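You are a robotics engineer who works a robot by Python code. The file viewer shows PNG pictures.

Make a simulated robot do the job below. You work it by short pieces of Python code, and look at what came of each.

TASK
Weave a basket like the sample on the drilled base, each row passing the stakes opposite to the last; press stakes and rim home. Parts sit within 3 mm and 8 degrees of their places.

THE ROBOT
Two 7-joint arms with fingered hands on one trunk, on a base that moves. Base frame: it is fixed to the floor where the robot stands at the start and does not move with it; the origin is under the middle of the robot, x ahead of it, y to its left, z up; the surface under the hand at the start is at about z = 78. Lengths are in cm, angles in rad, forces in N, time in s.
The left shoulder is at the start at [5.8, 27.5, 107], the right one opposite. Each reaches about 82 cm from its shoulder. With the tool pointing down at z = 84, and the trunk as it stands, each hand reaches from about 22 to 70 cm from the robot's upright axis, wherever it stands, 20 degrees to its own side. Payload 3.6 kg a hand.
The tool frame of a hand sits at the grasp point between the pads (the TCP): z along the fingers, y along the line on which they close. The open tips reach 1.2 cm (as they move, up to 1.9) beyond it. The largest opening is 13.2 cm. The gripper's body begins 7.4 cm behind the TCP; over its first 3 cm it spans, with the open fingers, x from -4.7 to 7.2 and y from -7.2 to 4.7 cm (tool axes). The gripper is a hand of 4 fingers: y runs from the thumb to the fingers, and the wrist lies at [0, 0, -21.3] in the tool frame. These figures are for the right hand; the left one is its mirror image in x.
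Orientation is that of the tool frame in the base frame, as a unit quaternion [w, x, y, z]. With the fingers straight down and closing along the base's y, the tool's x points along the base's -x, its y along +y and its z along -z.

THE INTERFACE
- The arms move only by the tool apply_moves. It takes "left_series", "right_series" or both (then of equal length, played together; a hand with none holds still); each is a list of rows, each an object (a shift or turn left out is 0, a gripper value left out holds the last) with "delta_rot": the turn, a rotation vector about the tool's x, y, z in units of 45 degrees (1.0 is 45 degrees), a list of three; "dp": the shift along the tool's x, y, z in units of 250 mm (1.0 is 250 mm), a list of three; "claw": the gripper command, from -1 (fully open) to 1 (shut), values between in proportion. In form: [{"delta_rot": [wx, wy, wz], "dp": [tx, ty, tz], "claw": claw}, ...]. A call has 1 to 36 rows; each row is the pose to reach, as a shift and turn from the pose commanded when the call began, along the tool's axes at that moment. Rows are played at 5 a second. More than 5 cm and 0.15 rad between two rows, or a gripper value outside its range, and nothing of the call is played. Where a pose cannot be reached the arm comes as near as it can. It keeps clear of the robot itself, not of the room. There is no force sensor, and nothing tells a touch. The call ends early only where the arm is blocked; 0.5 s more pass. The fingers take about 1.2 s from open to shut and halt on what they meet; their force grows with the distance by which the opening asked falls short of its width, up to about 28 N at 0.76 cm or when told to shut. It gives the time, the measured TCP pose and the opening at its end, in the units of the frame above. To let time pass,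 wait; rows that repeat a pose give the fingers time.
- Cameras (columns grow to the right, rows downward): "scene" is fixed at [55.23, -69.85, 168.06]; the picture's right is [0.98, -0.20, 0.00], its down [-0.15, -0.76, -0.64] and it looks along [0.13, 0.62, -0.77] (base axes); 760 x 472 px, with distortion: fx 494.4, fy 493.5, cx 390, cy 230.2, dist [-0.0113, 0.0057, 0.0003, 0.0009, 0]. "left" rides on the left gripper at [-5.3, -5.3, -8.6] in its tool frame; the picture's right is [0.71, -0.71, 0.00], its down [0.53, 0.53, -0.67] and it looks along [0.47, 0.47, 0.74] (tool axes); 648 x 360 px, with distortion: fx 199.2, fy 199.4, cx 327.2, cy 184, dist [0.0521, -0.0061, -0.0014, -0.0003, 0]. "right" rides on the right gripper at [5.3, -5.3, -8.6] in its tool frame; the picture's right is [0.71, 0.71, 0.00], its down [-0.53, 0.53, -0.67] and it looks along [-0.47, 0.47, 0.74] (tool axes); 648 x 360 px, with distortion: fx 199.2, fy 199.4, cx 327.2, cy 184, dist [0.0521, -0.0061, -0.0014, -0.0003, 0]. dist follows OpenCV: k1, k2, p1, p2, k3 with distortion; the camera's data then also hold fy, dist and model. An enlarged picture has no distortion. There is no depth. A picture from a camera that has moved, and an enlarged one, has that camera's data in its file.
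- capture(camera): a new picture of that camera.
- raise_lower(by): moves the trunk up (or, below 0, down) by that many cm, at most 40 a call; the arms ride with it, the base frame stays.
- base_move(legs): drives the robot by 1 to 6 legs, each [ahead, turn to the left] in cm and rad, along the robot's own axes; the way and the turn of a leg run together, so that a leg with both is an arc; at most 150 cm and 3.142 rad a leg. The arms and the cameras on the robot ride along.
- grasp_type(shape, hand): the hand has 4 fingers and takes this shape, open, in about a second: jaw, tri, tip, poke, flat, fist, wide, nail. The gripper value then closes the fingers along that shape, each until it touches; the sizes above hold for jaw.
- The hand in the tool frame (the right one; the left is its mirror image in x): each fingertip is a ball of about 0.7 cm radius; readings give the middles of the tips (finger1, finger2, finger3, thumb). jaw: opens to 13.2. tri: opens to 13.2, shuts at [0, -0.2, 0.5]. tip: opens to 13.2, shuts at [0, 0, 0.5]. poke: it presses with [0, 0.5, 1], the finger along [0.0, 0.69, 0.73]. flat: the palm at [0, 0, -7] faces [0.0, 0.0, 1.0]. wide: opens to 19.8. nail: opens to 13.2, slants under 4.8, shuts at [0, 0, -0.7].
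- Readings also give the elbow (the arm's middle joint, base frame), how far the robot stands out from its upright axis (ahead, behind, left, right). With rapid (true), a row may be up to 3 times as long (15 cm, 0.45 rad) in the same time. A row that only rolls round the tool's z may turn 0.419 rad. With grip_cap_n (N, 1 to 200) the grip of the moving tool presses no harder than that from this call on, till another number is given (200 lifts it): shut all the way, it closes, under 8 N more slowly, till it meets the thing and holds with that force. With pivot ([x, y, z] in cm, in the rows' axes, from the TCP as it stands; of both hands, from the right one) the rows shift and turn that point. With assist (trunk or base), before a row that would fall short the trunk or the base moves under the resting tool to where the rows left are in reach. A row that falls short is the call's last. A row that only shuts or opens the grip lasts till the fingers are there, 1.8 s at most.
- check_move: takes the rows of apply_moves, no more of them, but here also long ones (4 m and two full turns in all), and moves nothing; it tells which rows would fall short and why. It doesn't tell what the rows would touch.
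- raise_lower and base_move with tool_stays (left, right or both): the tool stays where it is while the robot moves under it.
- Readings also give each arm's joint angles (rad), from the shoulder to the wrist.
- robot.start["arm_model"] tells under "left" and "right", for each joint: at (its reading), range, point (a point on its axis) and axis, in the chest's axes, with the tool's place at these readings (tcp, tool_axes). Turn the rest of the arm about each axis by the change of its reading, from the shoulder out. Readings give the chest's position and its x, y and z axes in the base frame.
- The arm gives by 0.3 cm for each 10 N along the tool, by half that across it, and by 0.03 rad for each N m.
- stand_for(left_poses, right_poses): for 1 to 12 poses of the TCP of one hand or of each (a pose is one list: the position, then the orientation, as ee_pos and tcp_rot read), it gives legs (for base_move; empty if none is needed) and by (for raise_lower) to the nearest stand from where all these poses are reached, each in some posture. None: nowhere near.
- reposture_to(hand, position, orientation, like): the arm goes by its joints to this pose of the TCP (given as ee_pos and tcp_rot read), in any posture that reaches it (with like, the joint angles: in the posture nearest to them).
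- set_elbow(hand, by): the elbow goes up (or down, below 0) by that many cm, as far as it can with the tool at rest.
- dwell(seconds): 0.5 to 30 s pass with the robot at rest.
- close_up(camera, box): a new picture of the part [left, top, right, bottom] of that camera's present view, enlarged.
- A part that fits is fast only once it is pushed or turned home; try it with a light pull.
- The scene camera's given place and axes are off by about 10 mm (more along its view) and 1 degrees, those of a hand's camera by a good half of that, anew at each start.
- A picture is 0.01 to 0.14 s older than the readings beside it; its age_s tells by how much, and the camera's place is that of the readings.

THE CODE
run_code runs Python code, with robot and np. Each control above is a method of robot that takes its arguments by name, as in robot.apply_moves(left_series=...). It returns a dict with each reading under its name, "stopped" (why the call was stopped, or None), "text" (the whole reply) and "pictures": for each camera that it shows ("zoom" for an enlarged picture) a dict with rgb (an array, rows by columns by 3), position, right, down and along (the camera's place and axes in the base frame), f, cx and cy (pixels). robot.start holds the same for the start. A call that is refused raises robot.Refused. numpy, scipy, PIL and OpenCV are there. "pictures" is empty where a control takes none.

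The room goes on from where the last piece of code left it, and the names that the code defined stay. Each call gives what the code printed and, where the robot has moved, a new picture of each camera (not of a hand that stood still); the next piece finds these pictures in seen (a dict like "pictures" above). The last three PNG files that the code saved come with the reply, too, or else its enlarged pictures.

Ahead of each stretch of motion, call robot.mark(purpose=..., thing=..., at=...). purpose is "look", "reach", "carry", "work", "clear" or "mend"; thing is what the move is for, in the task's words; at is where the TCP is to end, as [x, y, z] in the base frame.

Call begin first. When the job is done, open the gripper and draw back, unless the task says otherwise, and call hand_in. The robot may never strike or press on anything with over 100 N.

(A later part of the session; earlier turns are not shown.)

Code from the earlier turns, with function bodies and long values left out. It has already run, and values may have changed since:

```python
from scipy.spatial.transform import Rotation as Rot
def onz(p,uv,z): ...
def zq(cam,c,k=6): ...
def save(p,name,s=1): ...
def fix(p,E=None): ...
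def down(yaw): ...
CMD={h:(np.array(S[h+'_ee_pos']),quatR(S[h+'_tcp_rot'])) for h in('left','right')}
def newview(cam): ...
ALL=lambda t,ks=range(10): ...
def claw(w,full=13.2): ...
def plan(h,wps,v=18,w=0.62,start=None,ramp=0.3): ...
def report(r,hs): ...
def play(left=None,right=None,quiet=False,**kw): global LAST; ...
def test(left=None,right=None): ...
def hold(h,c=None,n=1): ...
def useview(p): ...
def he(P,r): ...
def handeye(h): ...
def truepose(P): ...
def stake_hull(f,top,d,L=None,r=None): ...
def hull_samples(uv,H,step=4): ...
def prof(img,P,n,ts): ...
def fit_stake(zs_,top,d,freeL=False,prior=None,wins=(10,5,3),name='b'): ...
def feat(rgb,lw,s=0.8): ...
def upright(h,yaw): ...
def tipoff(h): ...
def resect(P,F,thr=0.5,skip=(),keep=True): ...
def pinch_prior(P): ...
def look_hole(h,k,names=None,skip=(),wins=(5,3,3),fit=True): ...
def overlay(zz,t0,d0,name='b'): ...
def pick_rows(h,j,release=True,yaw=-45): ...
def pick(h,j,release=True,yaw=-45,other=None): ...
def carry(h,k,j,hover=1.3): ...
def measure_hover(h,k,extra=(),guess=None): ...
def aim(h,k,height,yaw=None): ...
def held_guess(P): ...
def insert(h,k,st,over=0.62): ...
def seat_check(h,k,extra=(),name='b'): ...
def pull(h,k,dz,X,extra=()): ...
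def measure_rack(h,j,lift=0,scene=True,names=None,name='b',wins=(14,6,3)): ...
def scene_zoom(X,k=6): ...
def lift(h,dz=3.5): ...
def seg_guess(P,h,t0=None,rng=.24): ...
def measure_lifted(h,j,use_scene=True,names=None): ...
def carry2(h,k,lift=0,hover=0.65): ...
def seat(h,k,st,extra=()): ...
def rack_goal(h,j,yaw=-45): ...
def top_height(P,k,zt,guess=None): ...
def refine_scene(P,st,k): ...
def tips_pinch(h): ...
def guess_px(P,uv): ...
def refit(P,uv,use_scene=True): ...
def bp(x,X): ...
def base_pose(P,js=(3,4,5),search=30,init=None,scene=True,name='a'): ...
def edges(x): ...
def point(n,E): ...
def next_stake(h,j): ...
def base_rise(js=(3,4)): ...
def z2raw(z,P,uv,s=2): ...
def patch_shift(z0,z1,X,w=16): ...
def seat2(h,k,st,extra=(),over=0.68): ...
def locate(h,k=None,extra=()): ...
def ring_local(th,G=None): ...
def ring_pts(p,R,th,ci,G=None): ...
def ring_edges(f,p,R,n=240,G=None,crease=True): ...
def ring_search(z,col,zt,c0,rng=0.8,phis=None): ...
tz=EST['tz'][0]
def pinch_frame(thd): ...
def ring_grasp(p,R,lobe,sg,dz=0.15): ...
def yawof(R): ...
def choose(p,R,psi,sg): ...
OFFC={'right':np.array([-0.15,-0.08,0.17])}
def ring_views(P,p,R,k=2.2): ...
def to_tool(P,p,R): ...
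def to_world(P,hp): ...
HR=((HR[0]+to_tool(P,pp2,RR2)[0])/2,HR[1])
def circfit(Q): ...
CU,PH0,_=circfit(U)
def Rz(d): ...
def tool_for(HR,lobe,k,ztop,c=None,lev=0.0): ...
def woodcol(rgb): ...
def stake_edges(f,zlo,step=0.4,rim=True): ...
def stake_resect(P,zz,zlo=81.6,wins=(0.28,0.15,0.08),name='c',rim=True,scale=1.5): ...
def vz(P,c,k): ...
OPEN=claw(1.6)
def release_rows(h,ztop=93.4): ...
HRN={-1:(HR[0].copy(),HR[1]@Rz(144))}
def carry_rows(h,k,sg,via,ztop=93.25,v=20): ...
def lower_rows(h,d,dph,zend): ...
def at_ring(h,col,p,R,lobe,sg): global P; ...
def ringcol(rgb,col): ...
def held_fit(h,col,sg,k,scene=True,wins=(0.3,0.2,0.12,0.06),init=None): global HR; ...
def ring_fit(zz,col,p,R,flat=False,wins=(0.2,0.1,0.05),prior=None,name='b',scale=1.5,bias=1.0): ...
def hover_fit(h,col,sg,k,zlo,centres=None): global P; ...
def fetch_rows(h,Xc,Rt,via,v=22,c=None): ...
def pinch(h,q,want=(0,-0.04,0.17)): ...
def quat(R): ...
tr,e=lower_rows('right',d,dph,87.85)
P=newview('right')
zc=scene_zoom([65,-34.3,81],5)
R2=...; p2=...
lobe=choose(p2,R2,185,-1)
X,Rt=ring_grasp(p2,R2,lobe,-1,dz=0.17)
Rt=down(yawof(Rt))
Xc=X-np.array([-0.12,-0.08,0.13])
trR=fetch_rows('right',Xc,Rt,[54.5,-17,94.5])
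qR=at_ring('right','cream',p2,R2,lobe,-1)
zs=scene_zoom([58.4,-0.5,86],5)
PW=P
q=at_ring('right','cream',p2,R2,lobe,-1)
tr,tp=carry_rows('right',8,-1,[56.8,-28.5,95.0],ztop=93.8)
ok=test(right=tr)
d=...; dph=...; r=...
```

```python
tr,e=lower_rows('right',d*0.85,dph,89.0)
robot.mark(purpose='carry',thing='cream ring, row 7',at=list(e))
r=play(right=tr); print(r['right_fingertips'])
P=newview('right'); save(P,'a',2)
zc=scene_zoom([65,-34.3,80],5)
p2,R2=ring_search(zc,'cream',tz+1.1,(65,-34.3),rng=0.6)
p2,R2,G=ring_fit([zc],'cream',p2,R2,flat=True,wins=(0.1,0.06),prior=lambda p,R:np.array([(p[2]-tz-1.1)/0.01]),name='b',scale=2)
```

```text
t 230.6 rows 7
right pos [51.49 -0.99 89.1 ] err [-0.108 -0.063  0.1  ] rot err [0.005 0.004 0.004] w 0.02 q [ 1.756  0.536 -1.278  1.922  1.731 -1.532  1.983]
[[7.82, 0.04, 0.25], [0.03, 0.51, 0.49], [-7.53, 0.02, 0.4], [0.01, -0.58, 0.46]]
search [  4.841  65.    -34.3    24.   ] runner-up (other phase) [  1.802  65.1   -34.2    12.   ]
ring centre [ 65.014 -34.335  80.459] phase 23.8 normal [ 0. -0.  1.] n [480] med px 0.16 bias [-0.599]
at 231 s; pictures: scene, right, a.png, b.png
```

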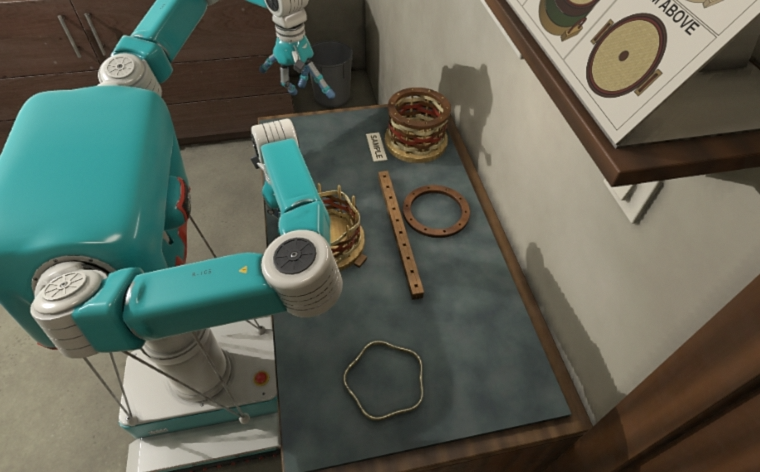

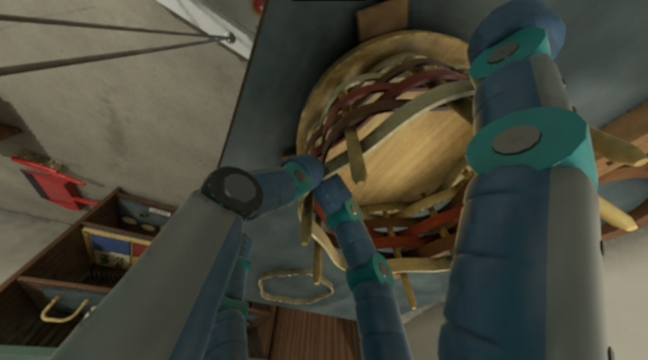

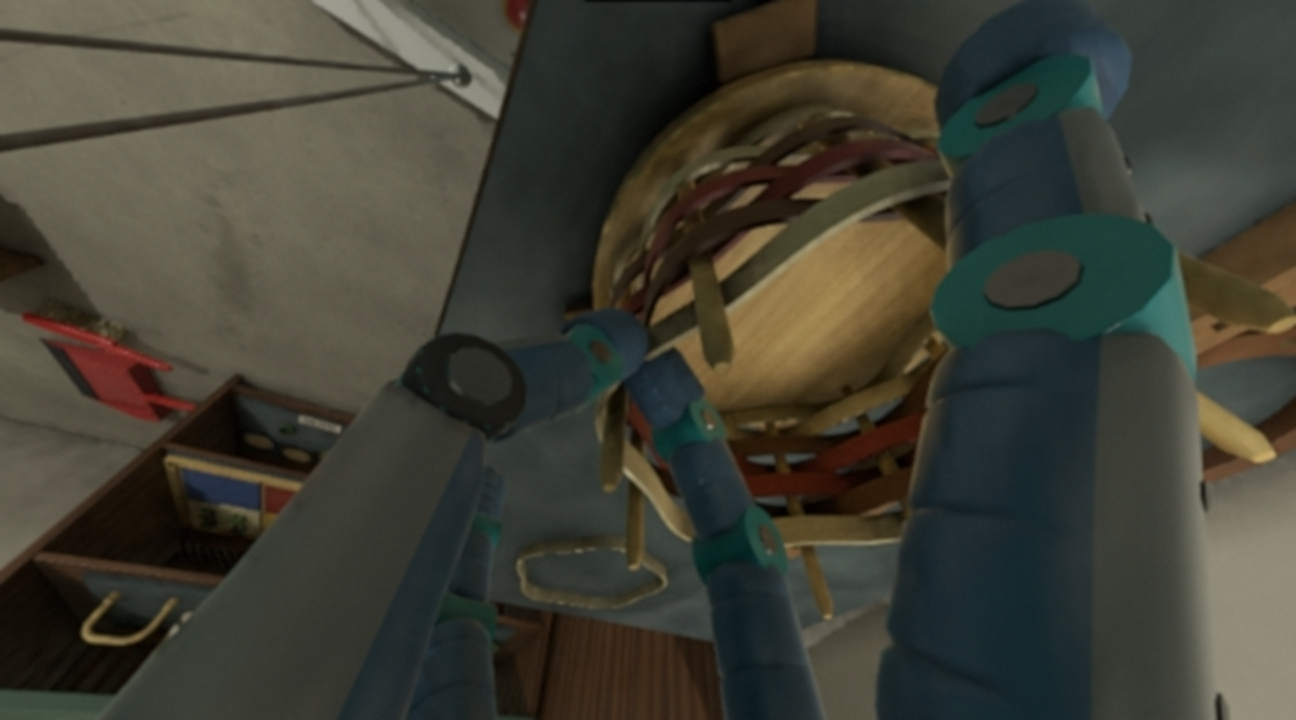

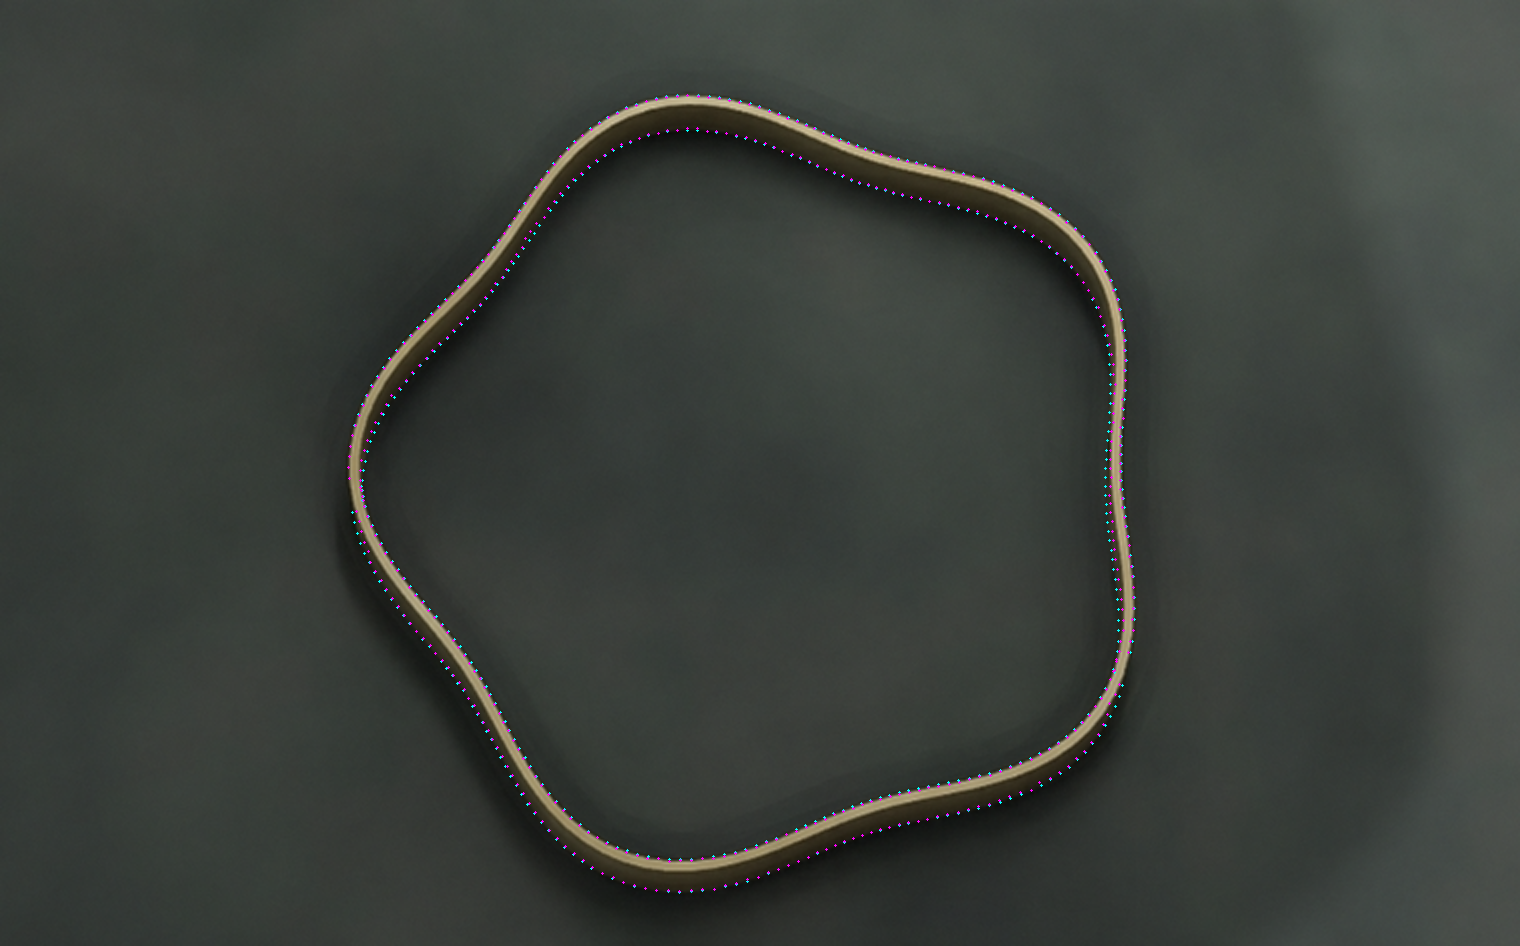

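```python
PW2=P
lobe=choose(p2,R2,220,-1); X,Rt=ring_grasp(p2,R2,lobe,-1,dz=0.2); Rt=down(yawof(Rt)); Xc=X-np.array([-0.12,-0.12,0.13]); print(lobe,X,yawof(Rt))
trR=fetch_rows('right',Xc,Rt,[53.8,-15,94.5]); print(test(right=trR))
robot.mark(purpose='clear',thing='cream ring, row 7',at=list(CMD['right'][0]))
r=play(right=hold('right',OPEN,1),quiet=True)
robot.mark(purpose='reach',thing='cream ring, row 8',at=list(X))
r=play(right=trR); print(r['right_fingertips'])
qR=at_ring('right','cream',p2,R2,lobe,-1)
zs=scene_zoom([58.4,-0.5,86],5); save(zs,'c',2)
```

```text
3 [ 59.988 -39.422  80.658] -63.09730508518798
True
t 235.5 rows 15
right pos [ 59.9  -39.39  82.09] err [-0.208 -0.088  0.162] rot err [-0.003  0.007 -0.002] w 1.56 q [ 1.196  1.485 -1.178  1.929  1.63  -1.405  0.25 ]
[[9.06, 0.02, -0.44], [0.04, 1.5, 0.43], [-9.6, 0.05, -0.94], [-0.07, -1.45, 0.53]]
ring centre [ 64.914 -34.327  80.419] phase 23.9 normal [0. 0. 1.] n [276] med px 0.18 bias [-0.285]
pinch point in tool [-0.134  0.061  1.688] yaw err -0.2
at 236 s; pictures: scene, right, b.png, c.png
```

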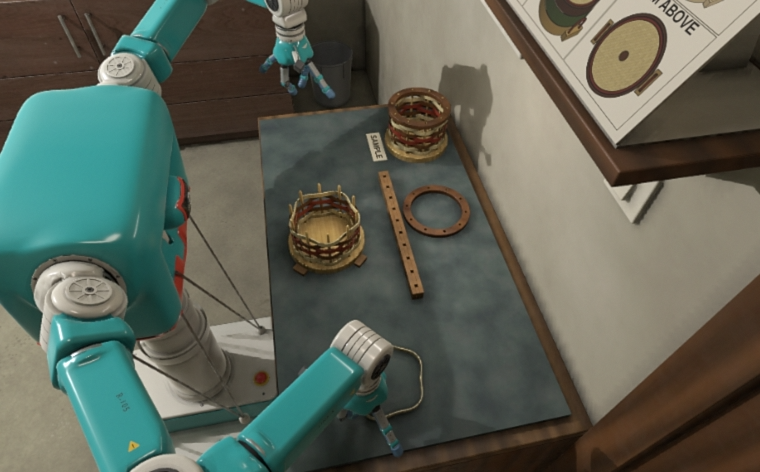

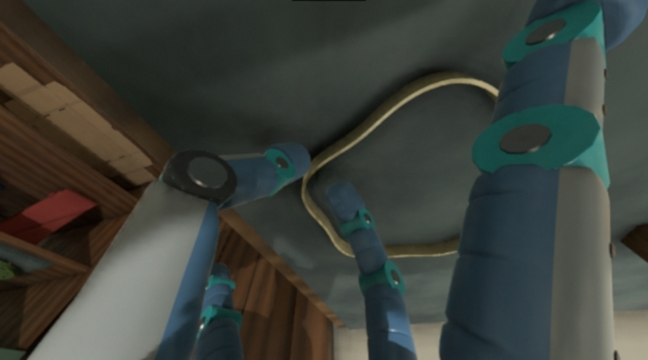

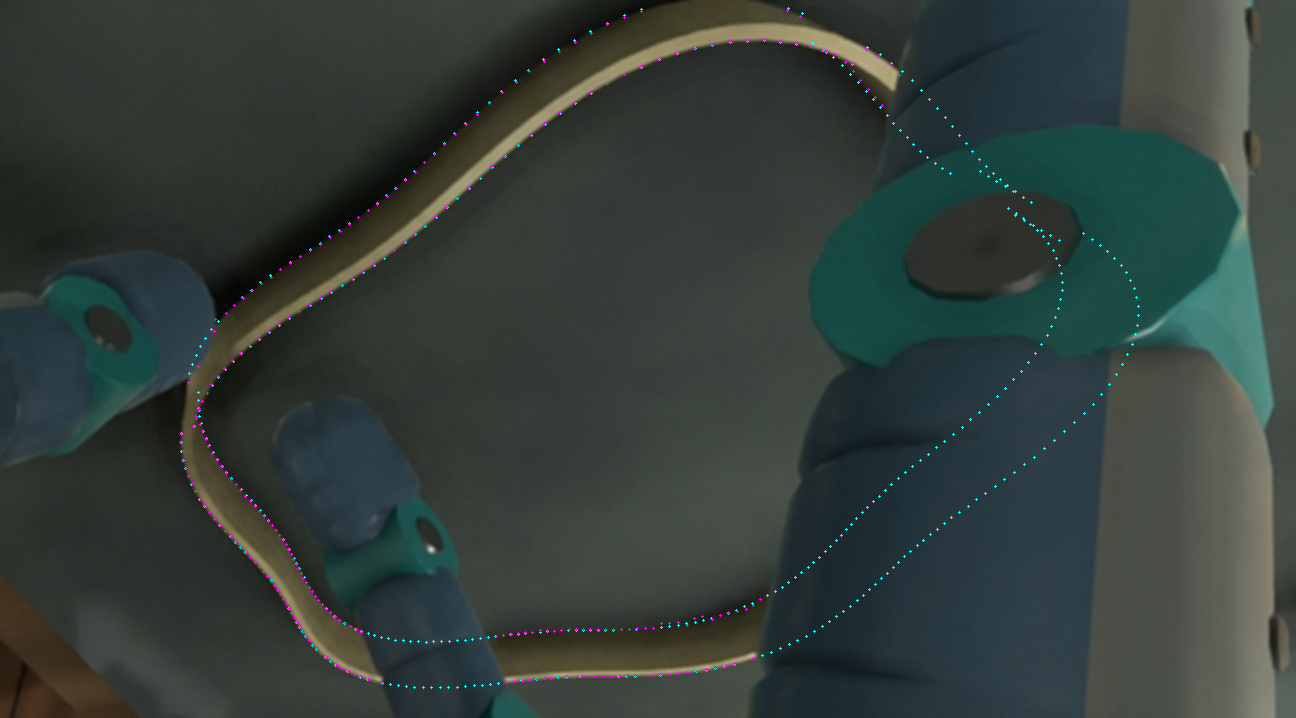

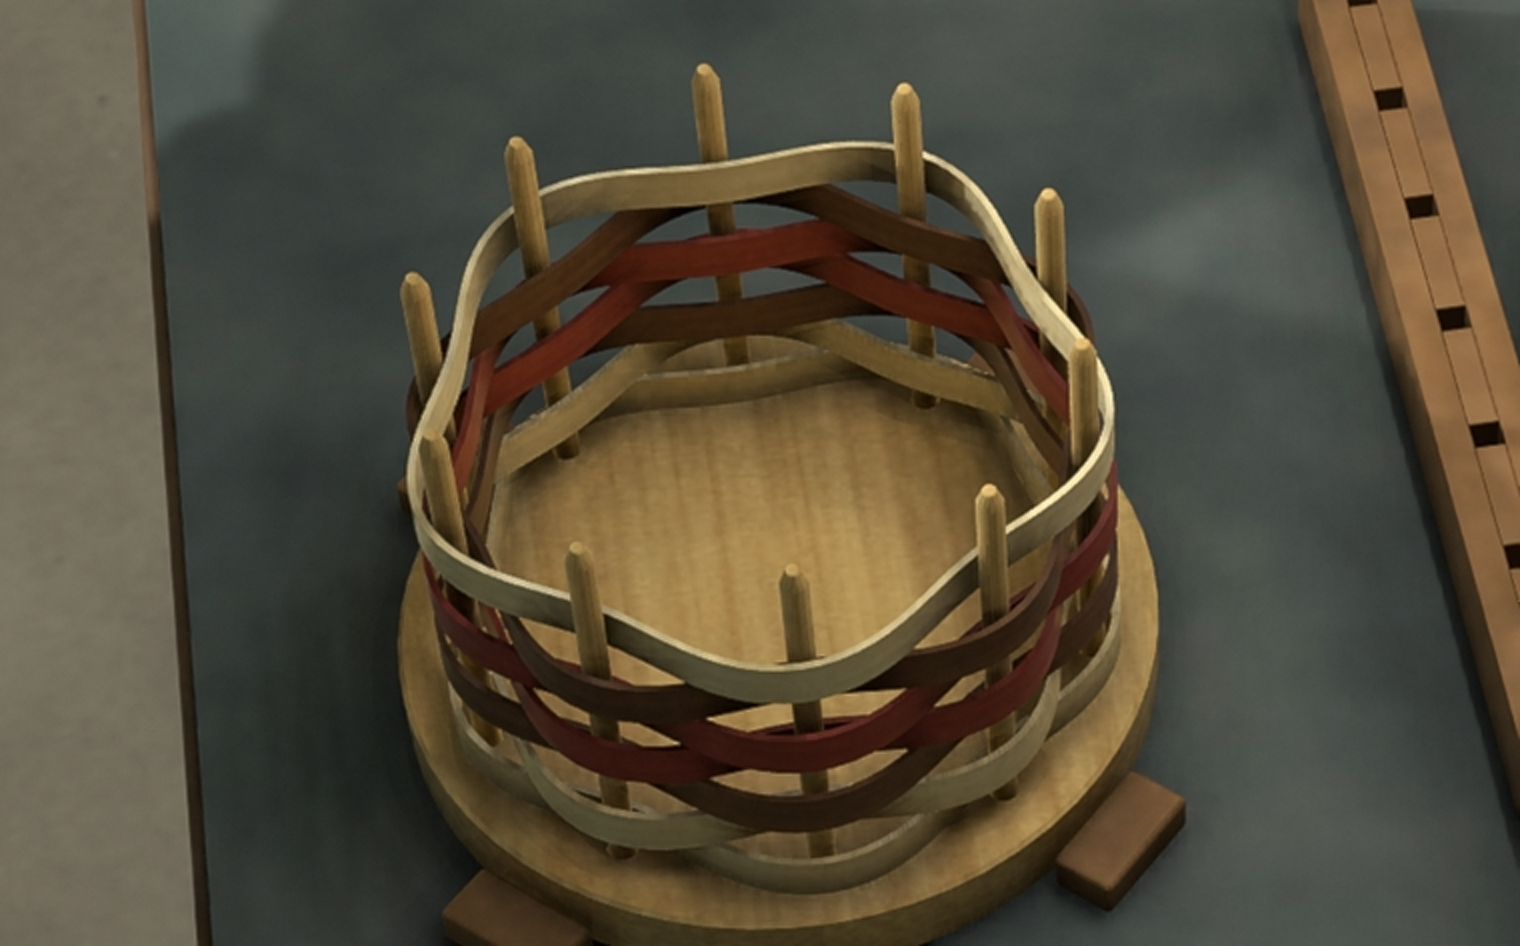

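```python
PW3=P
robot.mark(purpose='reach',thing='cream ring, row 8',at=list(X))
r=pinch('right',qR*[0.7,1,1],want=(0,-0.02,0.21)); print(r['right_fingertips'])
q=at_ring('right','cream',p2,R2,lobe,-1)
OFFC['right']=np.array([-0.2,-0.04,0.15]); HRN[-1]=(np.array([2.13+q[0],6.79,0.37]),HRN[-1][1])
tr,tp=carry_rows('right',9,-1,[58.6,-31,95.0],ztop=93.8); ok=test(right=tr); print(ok,tp,yawof(tr[-1][1]))
if ok and abs(q[0])<0.3 and q[2]<0.42:
    robot.mark(purpose='carry',thing='cream ring, row 8',at=list(tp))
    r=play(right=tr); print(r['right_fingertips'])
    pp,RR,d,dph=hover_fit('right','cream',-1,9,89.1)
```

```text
t 237.5 rows 5
right pos [ 60.04 -39.41  80.65] err [-0.183 -0.061  0.201] rot err [-0.003  0.007 -0.002] w 0.0 q [ 1.173  1.466 -1.19   1.915  1.604 -1.381  0.25 ]
[[9.22, 0.09, -0.6], [-0.02, 0.59, 0.47], [-9.38, -0.03, -0.85], [-0.02, -0.51, 0.45]]
ring centre [ 65.106 -34.397  80.392] phase 24.0 normal [0.001 0.    1.   ] n [245] med px 0.33 bias [-0.273]
pinch point in tool [-0.072 -0.043  0.153] yaw err -0.3
True [52.973 -5.034 94.169] -67.65124246079739
t 241.2 rows 16
right pos [53.03 -4.9  94.17] err [-0.143  0.094  0.151] rot err [-0.002  0.004  0.004] w 0.0 q [ 1.752  0.661 -1.164  1.936  1.81  -1.648  1.267]
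[[8.54, -0.04, 0.04], [-0.02, 0.59, 0.47], [-8.03, 0.01, 0.26], [-0.04, -0.48, 0.36]]
stakes: n 89 med px 0.58 V [-0.049  0.062  0.084 -0.003 -0.003  0.003] true-cmd [-0.167  0.051  0.147] rot [-0.002  0.002  0.002]
ring centre [58.522 -0.435 93.423] phase 18.4 normal [0.079 0.059 0.995] n [241, 232] med px 0.29 bias [-0.267 -0.363]
in hand [2.059 6.822 0.721] before [2.058 6.79  0.37 ] turn [ 0.052 -0.007 -0.002] pinch pt [-0.071  0.03   0.039]
off centre [0.025 0.097] phase err 0.31
stakes in tool [[2.5, -0.27, 2.86], [-1.71, 0.76, 2.86], [6.5, 1.38, 2.85]]
at 241 s; pictures: scene, right, c.png, b.png
```

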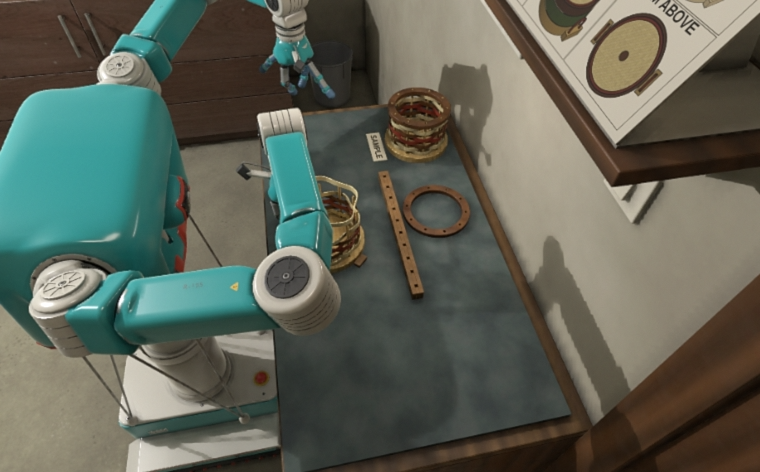

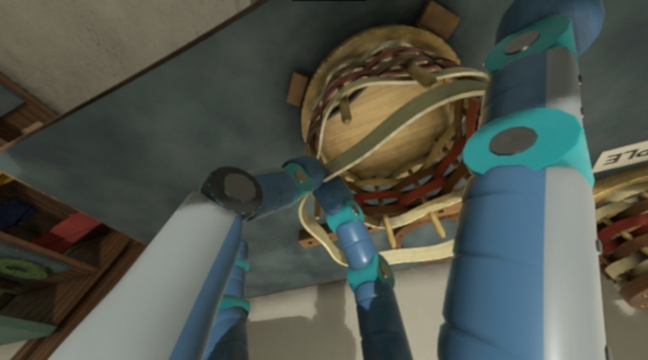

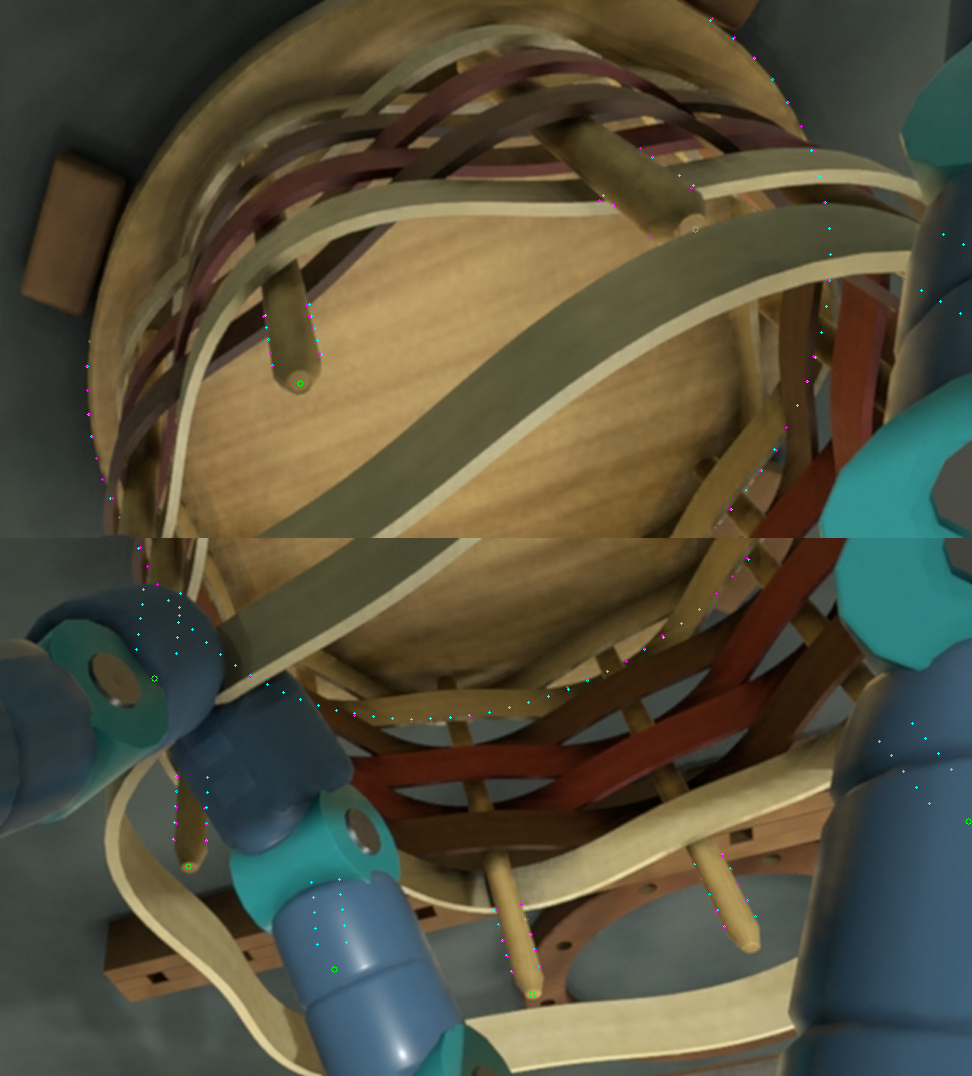

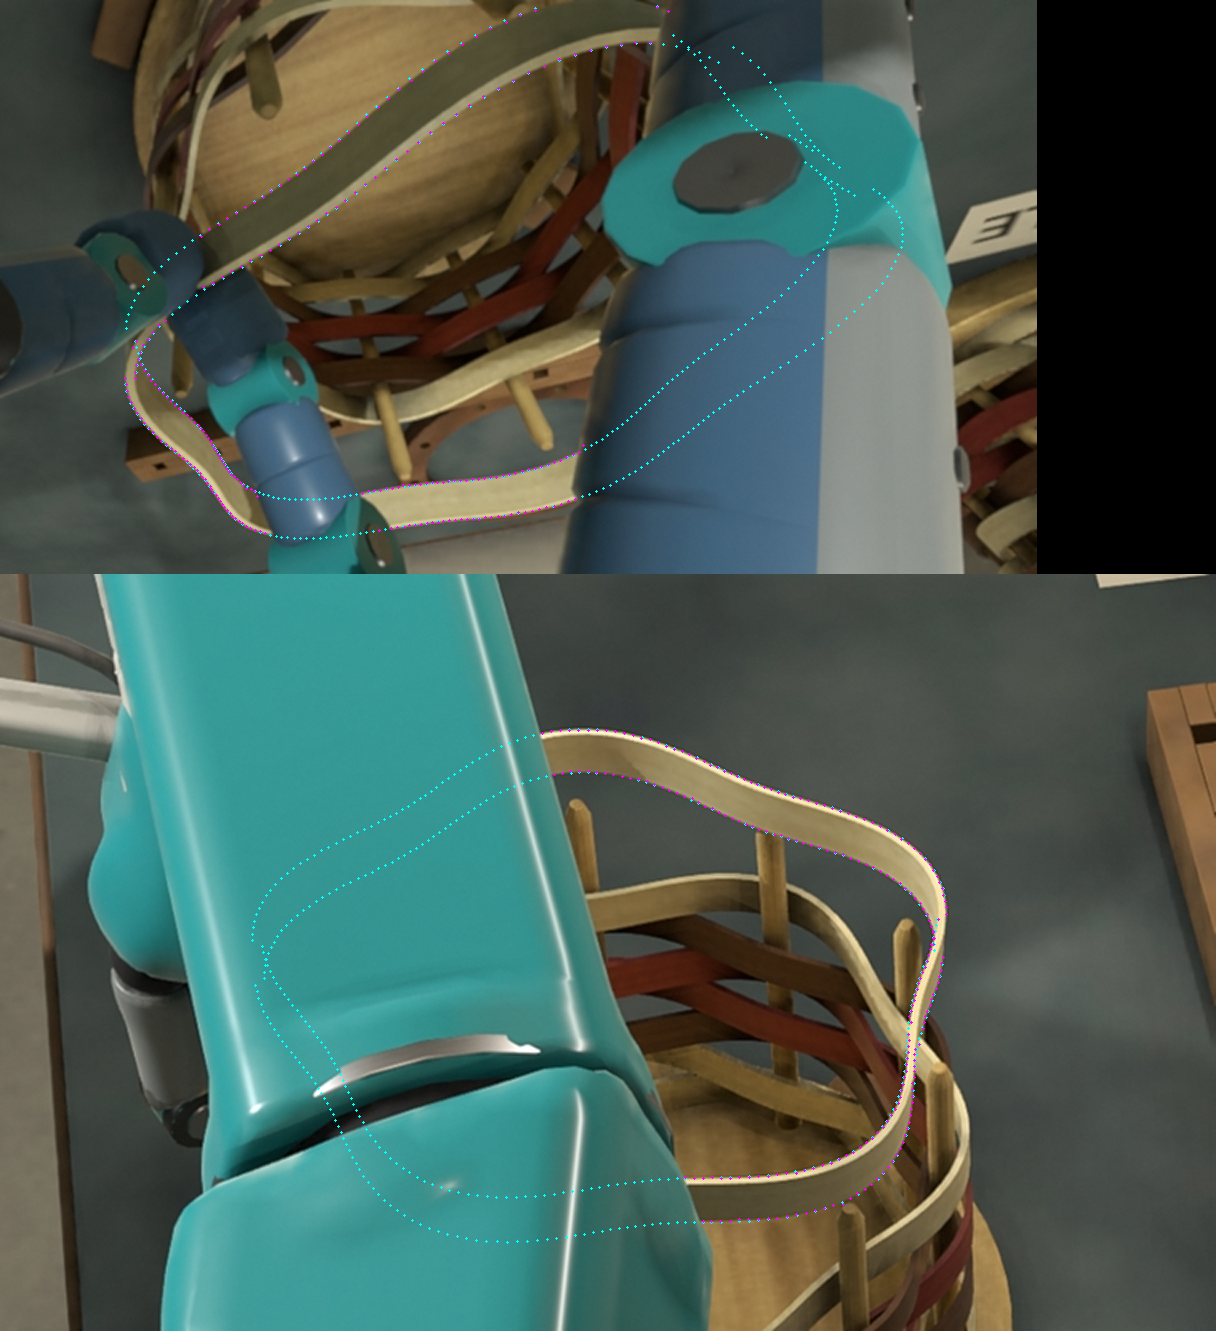

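```python
tp,tR=truepose(P); c0,Rc0=CMD['right']
Rl=Rz(PH0+36*9); dR=Rot.from_rotvec(0.85*Rot.from_matrix(Rl@RR.T).as_rotvec()).as_matrix()
mid=HR[0]-HR[1][:,2]*0.55; pm=tp+dR@tR@mid
p=c0+np.r_[CU-pm[:2],0]; Rn=dR@Rc0; print(p-c0,Rot.from_matrix(dR).as_rotvec())
at=lambda z:np.r_[p[:2],z]
tr=plan('right',[dict(p=at(c0[2]-0.6),R=Rn,v=3),dict(p=at(91.2),v=4.5),dict(p=at(90.05),v=4)],w=0.25)
robot.mark(purpose='carry',thing='cream ring, row 8',at=list(at(90.1)))
r=play(right=tr); print(r['right_fingertips'])
P=newview('right'); save(P,'a',2)
zs=scene_zoom([58.4,-0.5,86],5); save(zs,'c',2)
```

```text
[-0.107 -0.128  0.   ] [ 0.05  -0.067 -0.003]
t 243.3 rows 8
right pos [52.85 -5.16 90.18] err [-0.216 -0.038  0.13 ] rot err [-0.003  0.002 -0.001] w 0.0 q [ 1.684  0.688 -1.225  2.053  1.658 -1.538  1.332]
[[8.54, -0.04, 0.04], [-0.07, 0.23, 0.25], [-7.81, 0.03, 0.28], [-0.09, -0.33, 0.36]]
at 243 s; pictures: scene, right, a.png, c.png
```

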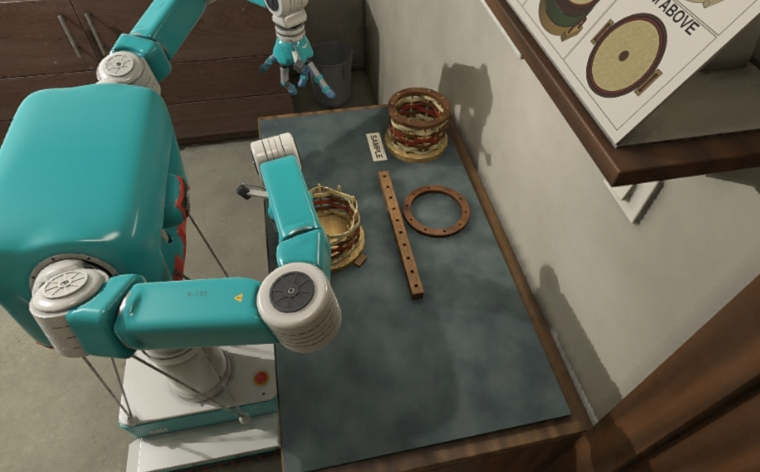

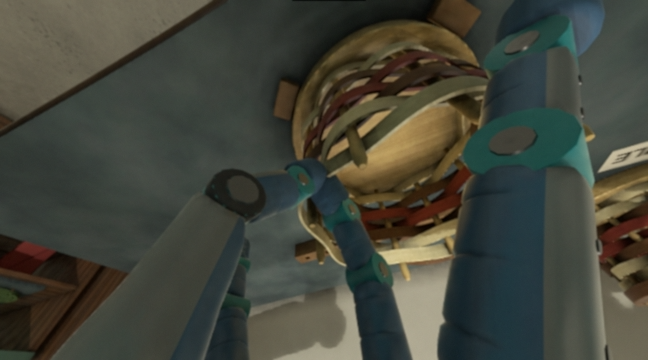

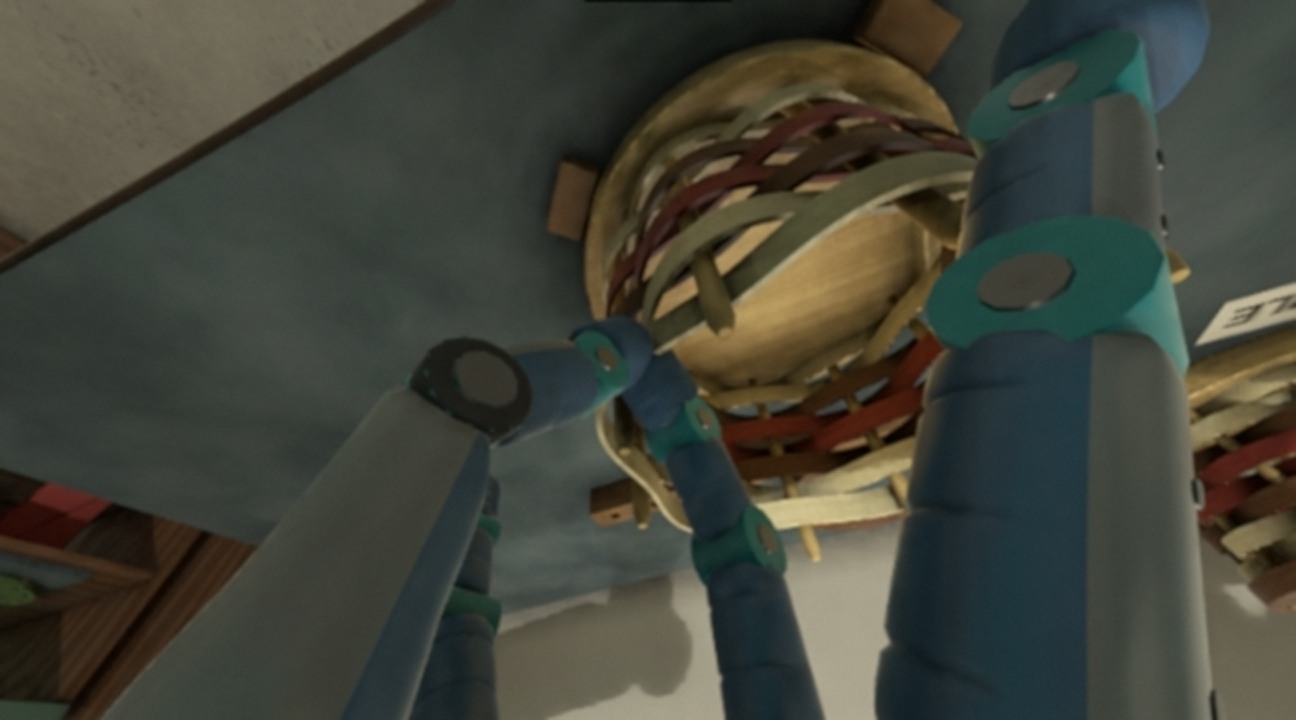

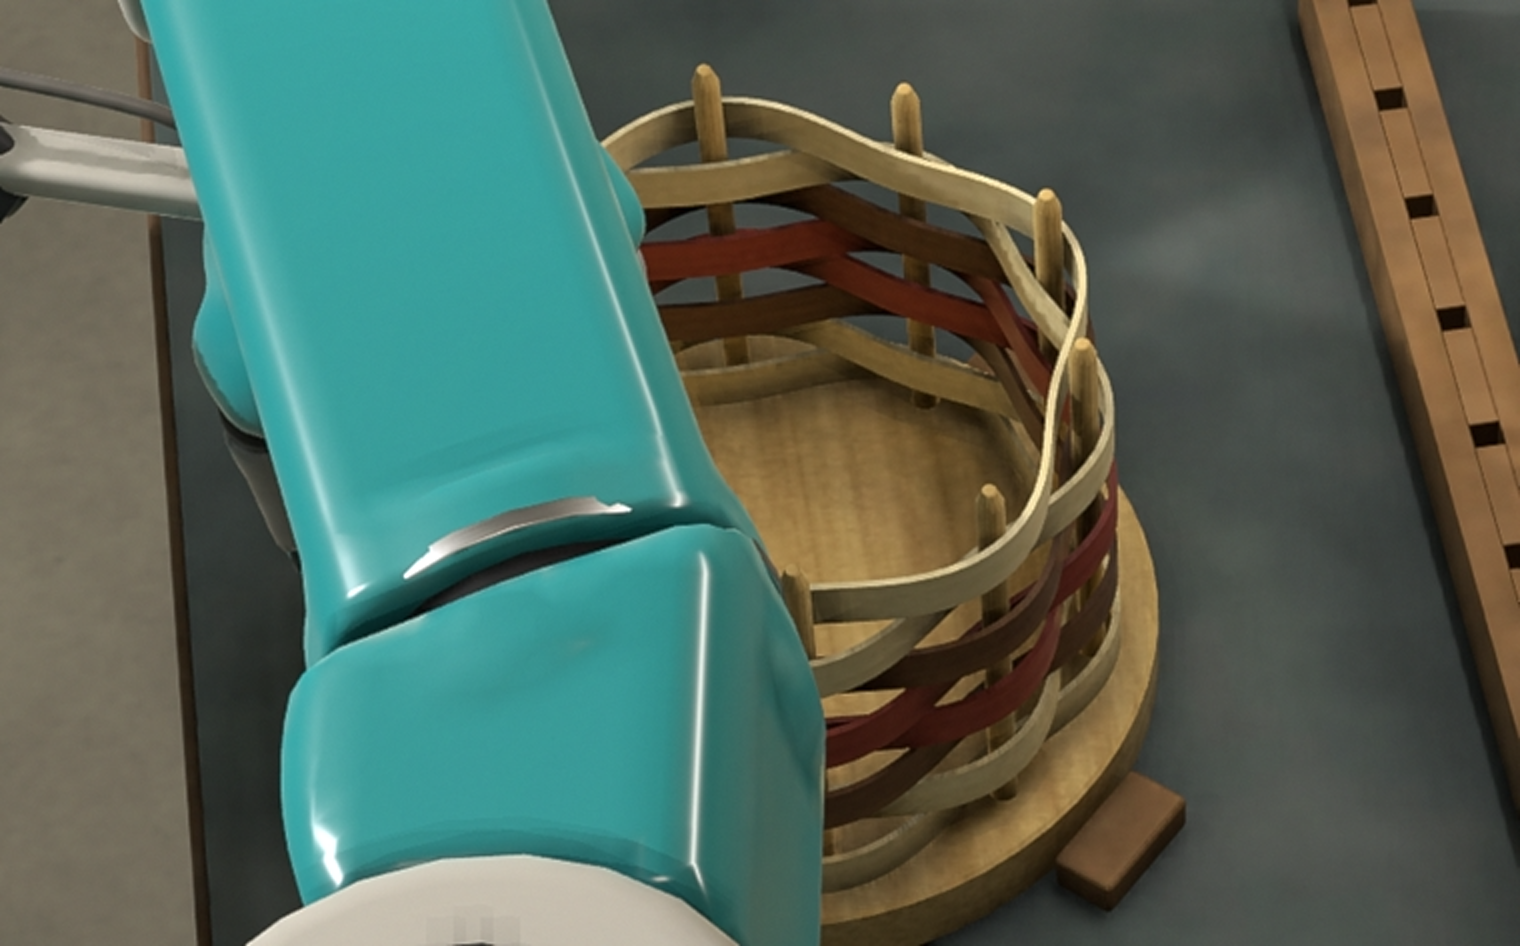

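```python
f=fix(PW2)
for uv in [(118,187),(178,208),(60,232),(0,293),(12,158),(96,204),(30,150)]: print(uv,onz(f,uv,0.0))
S=dict(robot.capture(camera='scene')['pictures']['scene'],cam='scene',view='s')
z=zq('scene',(200,390),3); z['view']='s'; save(z,'a',2); ZBASE=z
save(PW2,'b',2); save(PW,'c',2)
print(r['stands out'] if 'stands out' in r else r.keys())
```

```text
(118, 187) [ -15.654 -136.428    0.   ]
(178, 208) [  16.492 -140.138    0.   ]
(60, 232) [ -51.149 -210.568    0.   ]
(0, 293) [-116.826 -370.355    0.   ]
(12, 158) [ -58.966 -138.287    0.   ]
(96, 204) [ -27.652 -161.37     0.   ]
(30, 150) [ -50.327 -127.089    0.   ]
[48.3, 26.1, 60.0, 40.6]
at 243 s; pictures: a.png, b.png, c.png
```

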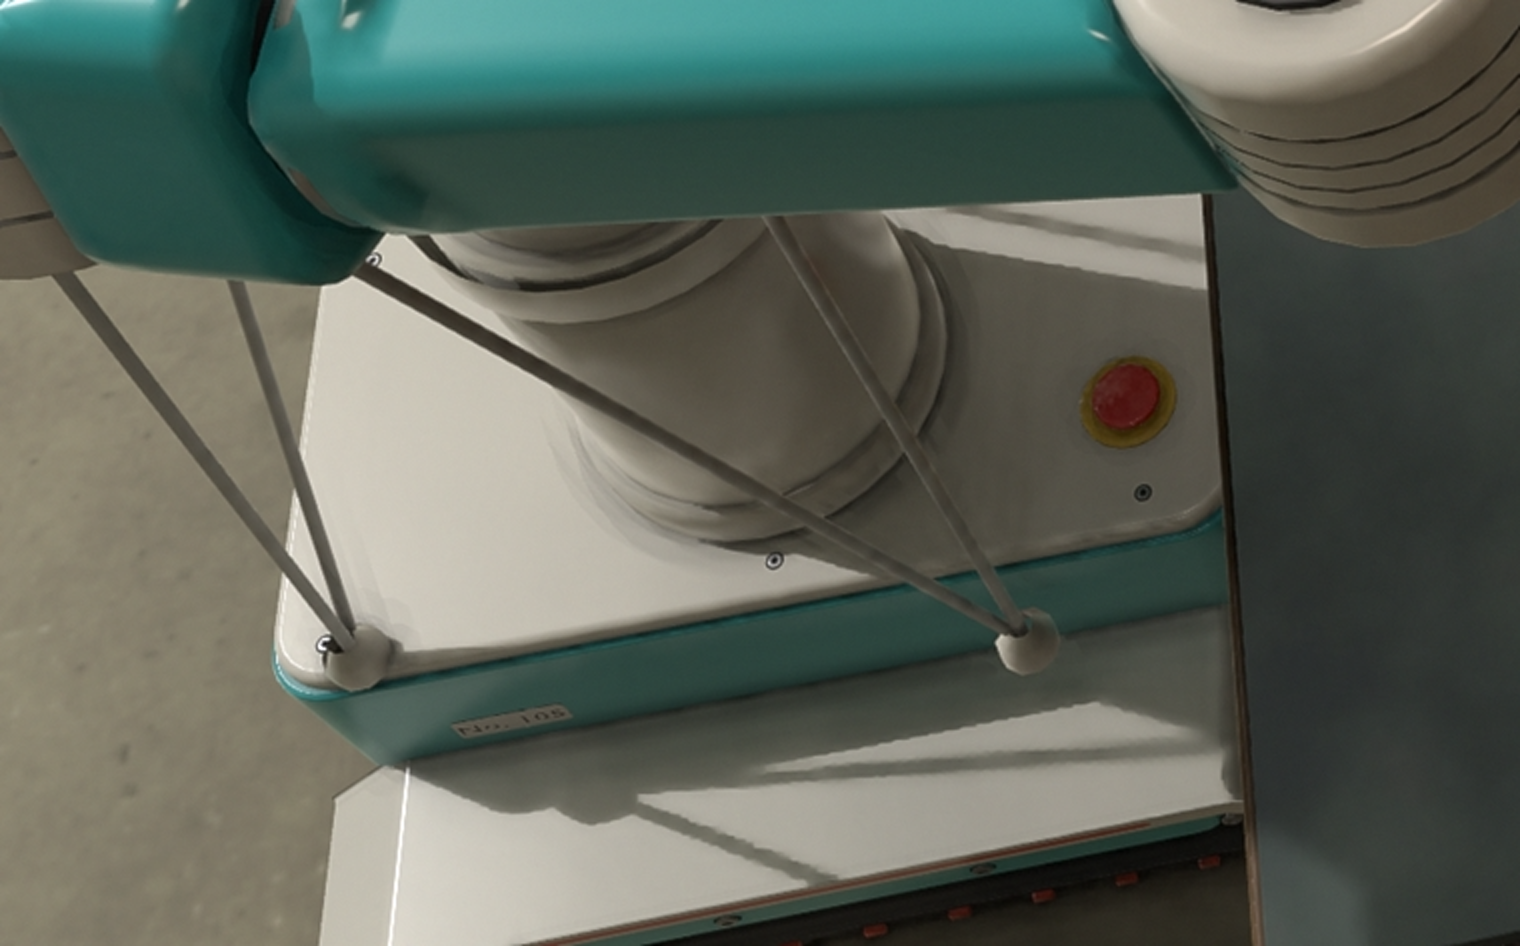

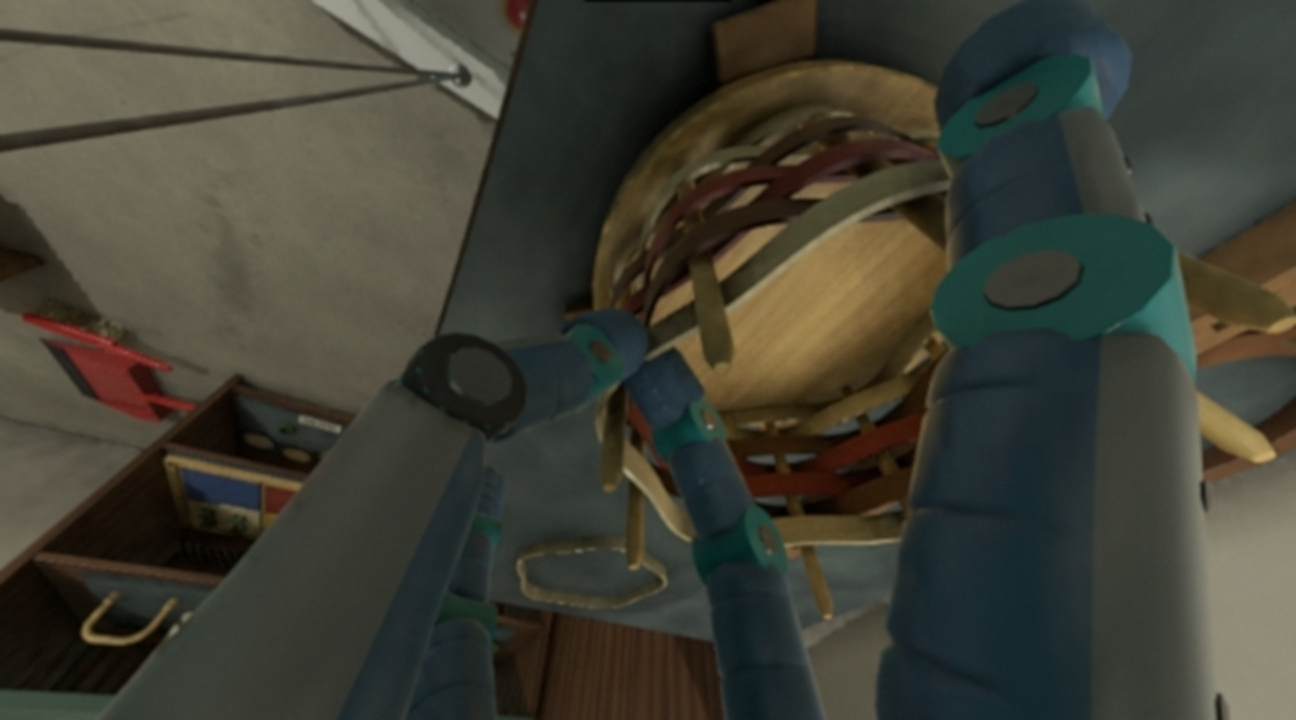

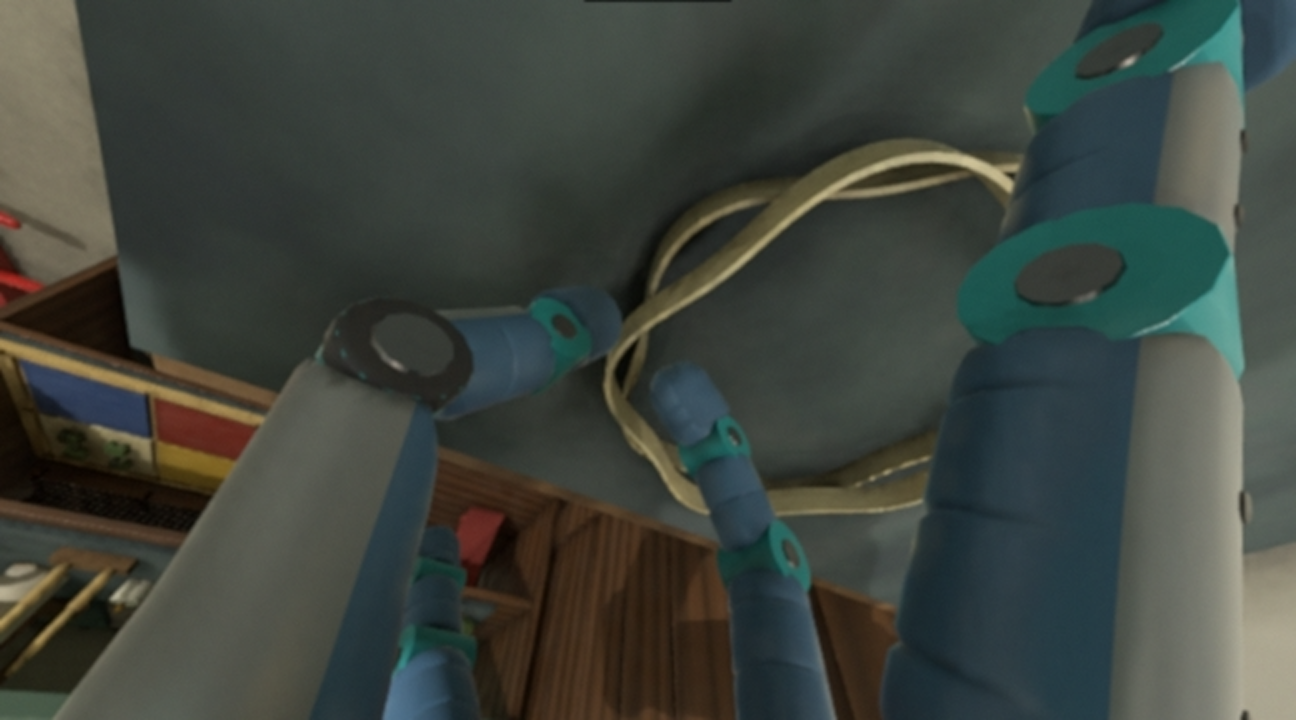

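```python
f=fix(ZBASE)
for nm,uv in dict(fender_rear_in=(335,797),fender_rear_out=(320,940),fender_out1=(530,942),fender_out2=(1235,808),track1=(875,932),track2=(1210,864),plate_rear=(275,660),plate_front=(1220,500),fender_front_in=(1226,605),ball_r=(355,657),ball_f=(1028,643)).items():
    print(nm,[tuple(np.round(onz(f,np.array(uv)/2,z)[:2]-[16.92,0.17],1).tolist()) for z in(0,10,15,20,25,30,40)])
f=fix(S)
print('table edge',onz(f,(258,118),tz),onz(f,(283,470),tz))
save(dict(robot.start['pictures']['scene']),'a',2)
save(robot.start['pictures']['left'],'b',2); save(robot.start['pictures']['right'],'c',2)
```

```text
fender_rear_in [(-28.3, -8.5), (-24.3, -12.1), (-22.3, -14.0), (-20.3, -15.8), (-18.3, -17.6), (-16.3, -19.4), (-12.3, -23.0)]
fender_rear_out [(-28.2, -15.8), (-24.2, -18.9), (-22.2, -20.5), (-20.2, -22.1), (-18.2, -23.7), (-16.2, -25.3), (-12.2, -28.5)]
fender_out1 [(-17.7, -18.0), (-14.3, -21.0), (-12.6, -22.6), (-10.9, -24.1), (-9.2, -25.6), (-7.6, -27.2), (-4.2, -30.2)]
fender_out2 [(18.6, -18.4), (19.8, -21.5), (20.4, -23.0), (21.0, -24.5), (21.6, -26.0), (22.2, -27.5), (23.4, -30.6)]
track1 [(-0.2, -21.0), (2.1, -23.8), (3.3, -25.3), (4.4, -26.7), (5.6, -28.2), (6.8, -29.6), (9.1, -32.5)]
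track2 [(17.1, -21.0), (18.4, -23.9), (19.0, -25.3), (19.7, -26.8), (20.3, -28.2), (21.0, -29.6), (22.3, -32.5)]
plate_rear [(-32.4, -0.4), (-28.1, -4.5), (-26.0, -6.6), (-23.9, -8.6), (-21.8, -10.7), (-19.6, -12.7), (-15.4, -16.8)]
plate_front [(18.8, -1.3), (20.0, -5.4), (20.6, -7.4), (21.2, -9.5), (21.8, -11.5), (22.4, -13.5), (23.6, -17.6)]
fender_front_in [(18.8, -7.4), (20.0, -11.1), (20.6, -13.0), (21.2, -14.8), (21.8, -16.6), (22.4, -18.5), (23.6, -22.2)]
ball_r [(-28.1, -1.1), (-24.1, -5.2), (-22.2, -7.2), (-20.2, -9.2), (-18.2, -11.3), (-16.2, -13.3), (-12.2, -17.4)]
ball_f [(7.9, -7.4), (9.8, -11.1), (10.7, -13.0), (11.6, -14.8), (12.5, -16.6), (13.4, -18.5), (15.3, -22.2)]
table edge [45.053 46.802 79.351] [ 45.425 -46.168  79.351]
at 243 s; pictures: a.png, b.png, c.png
```

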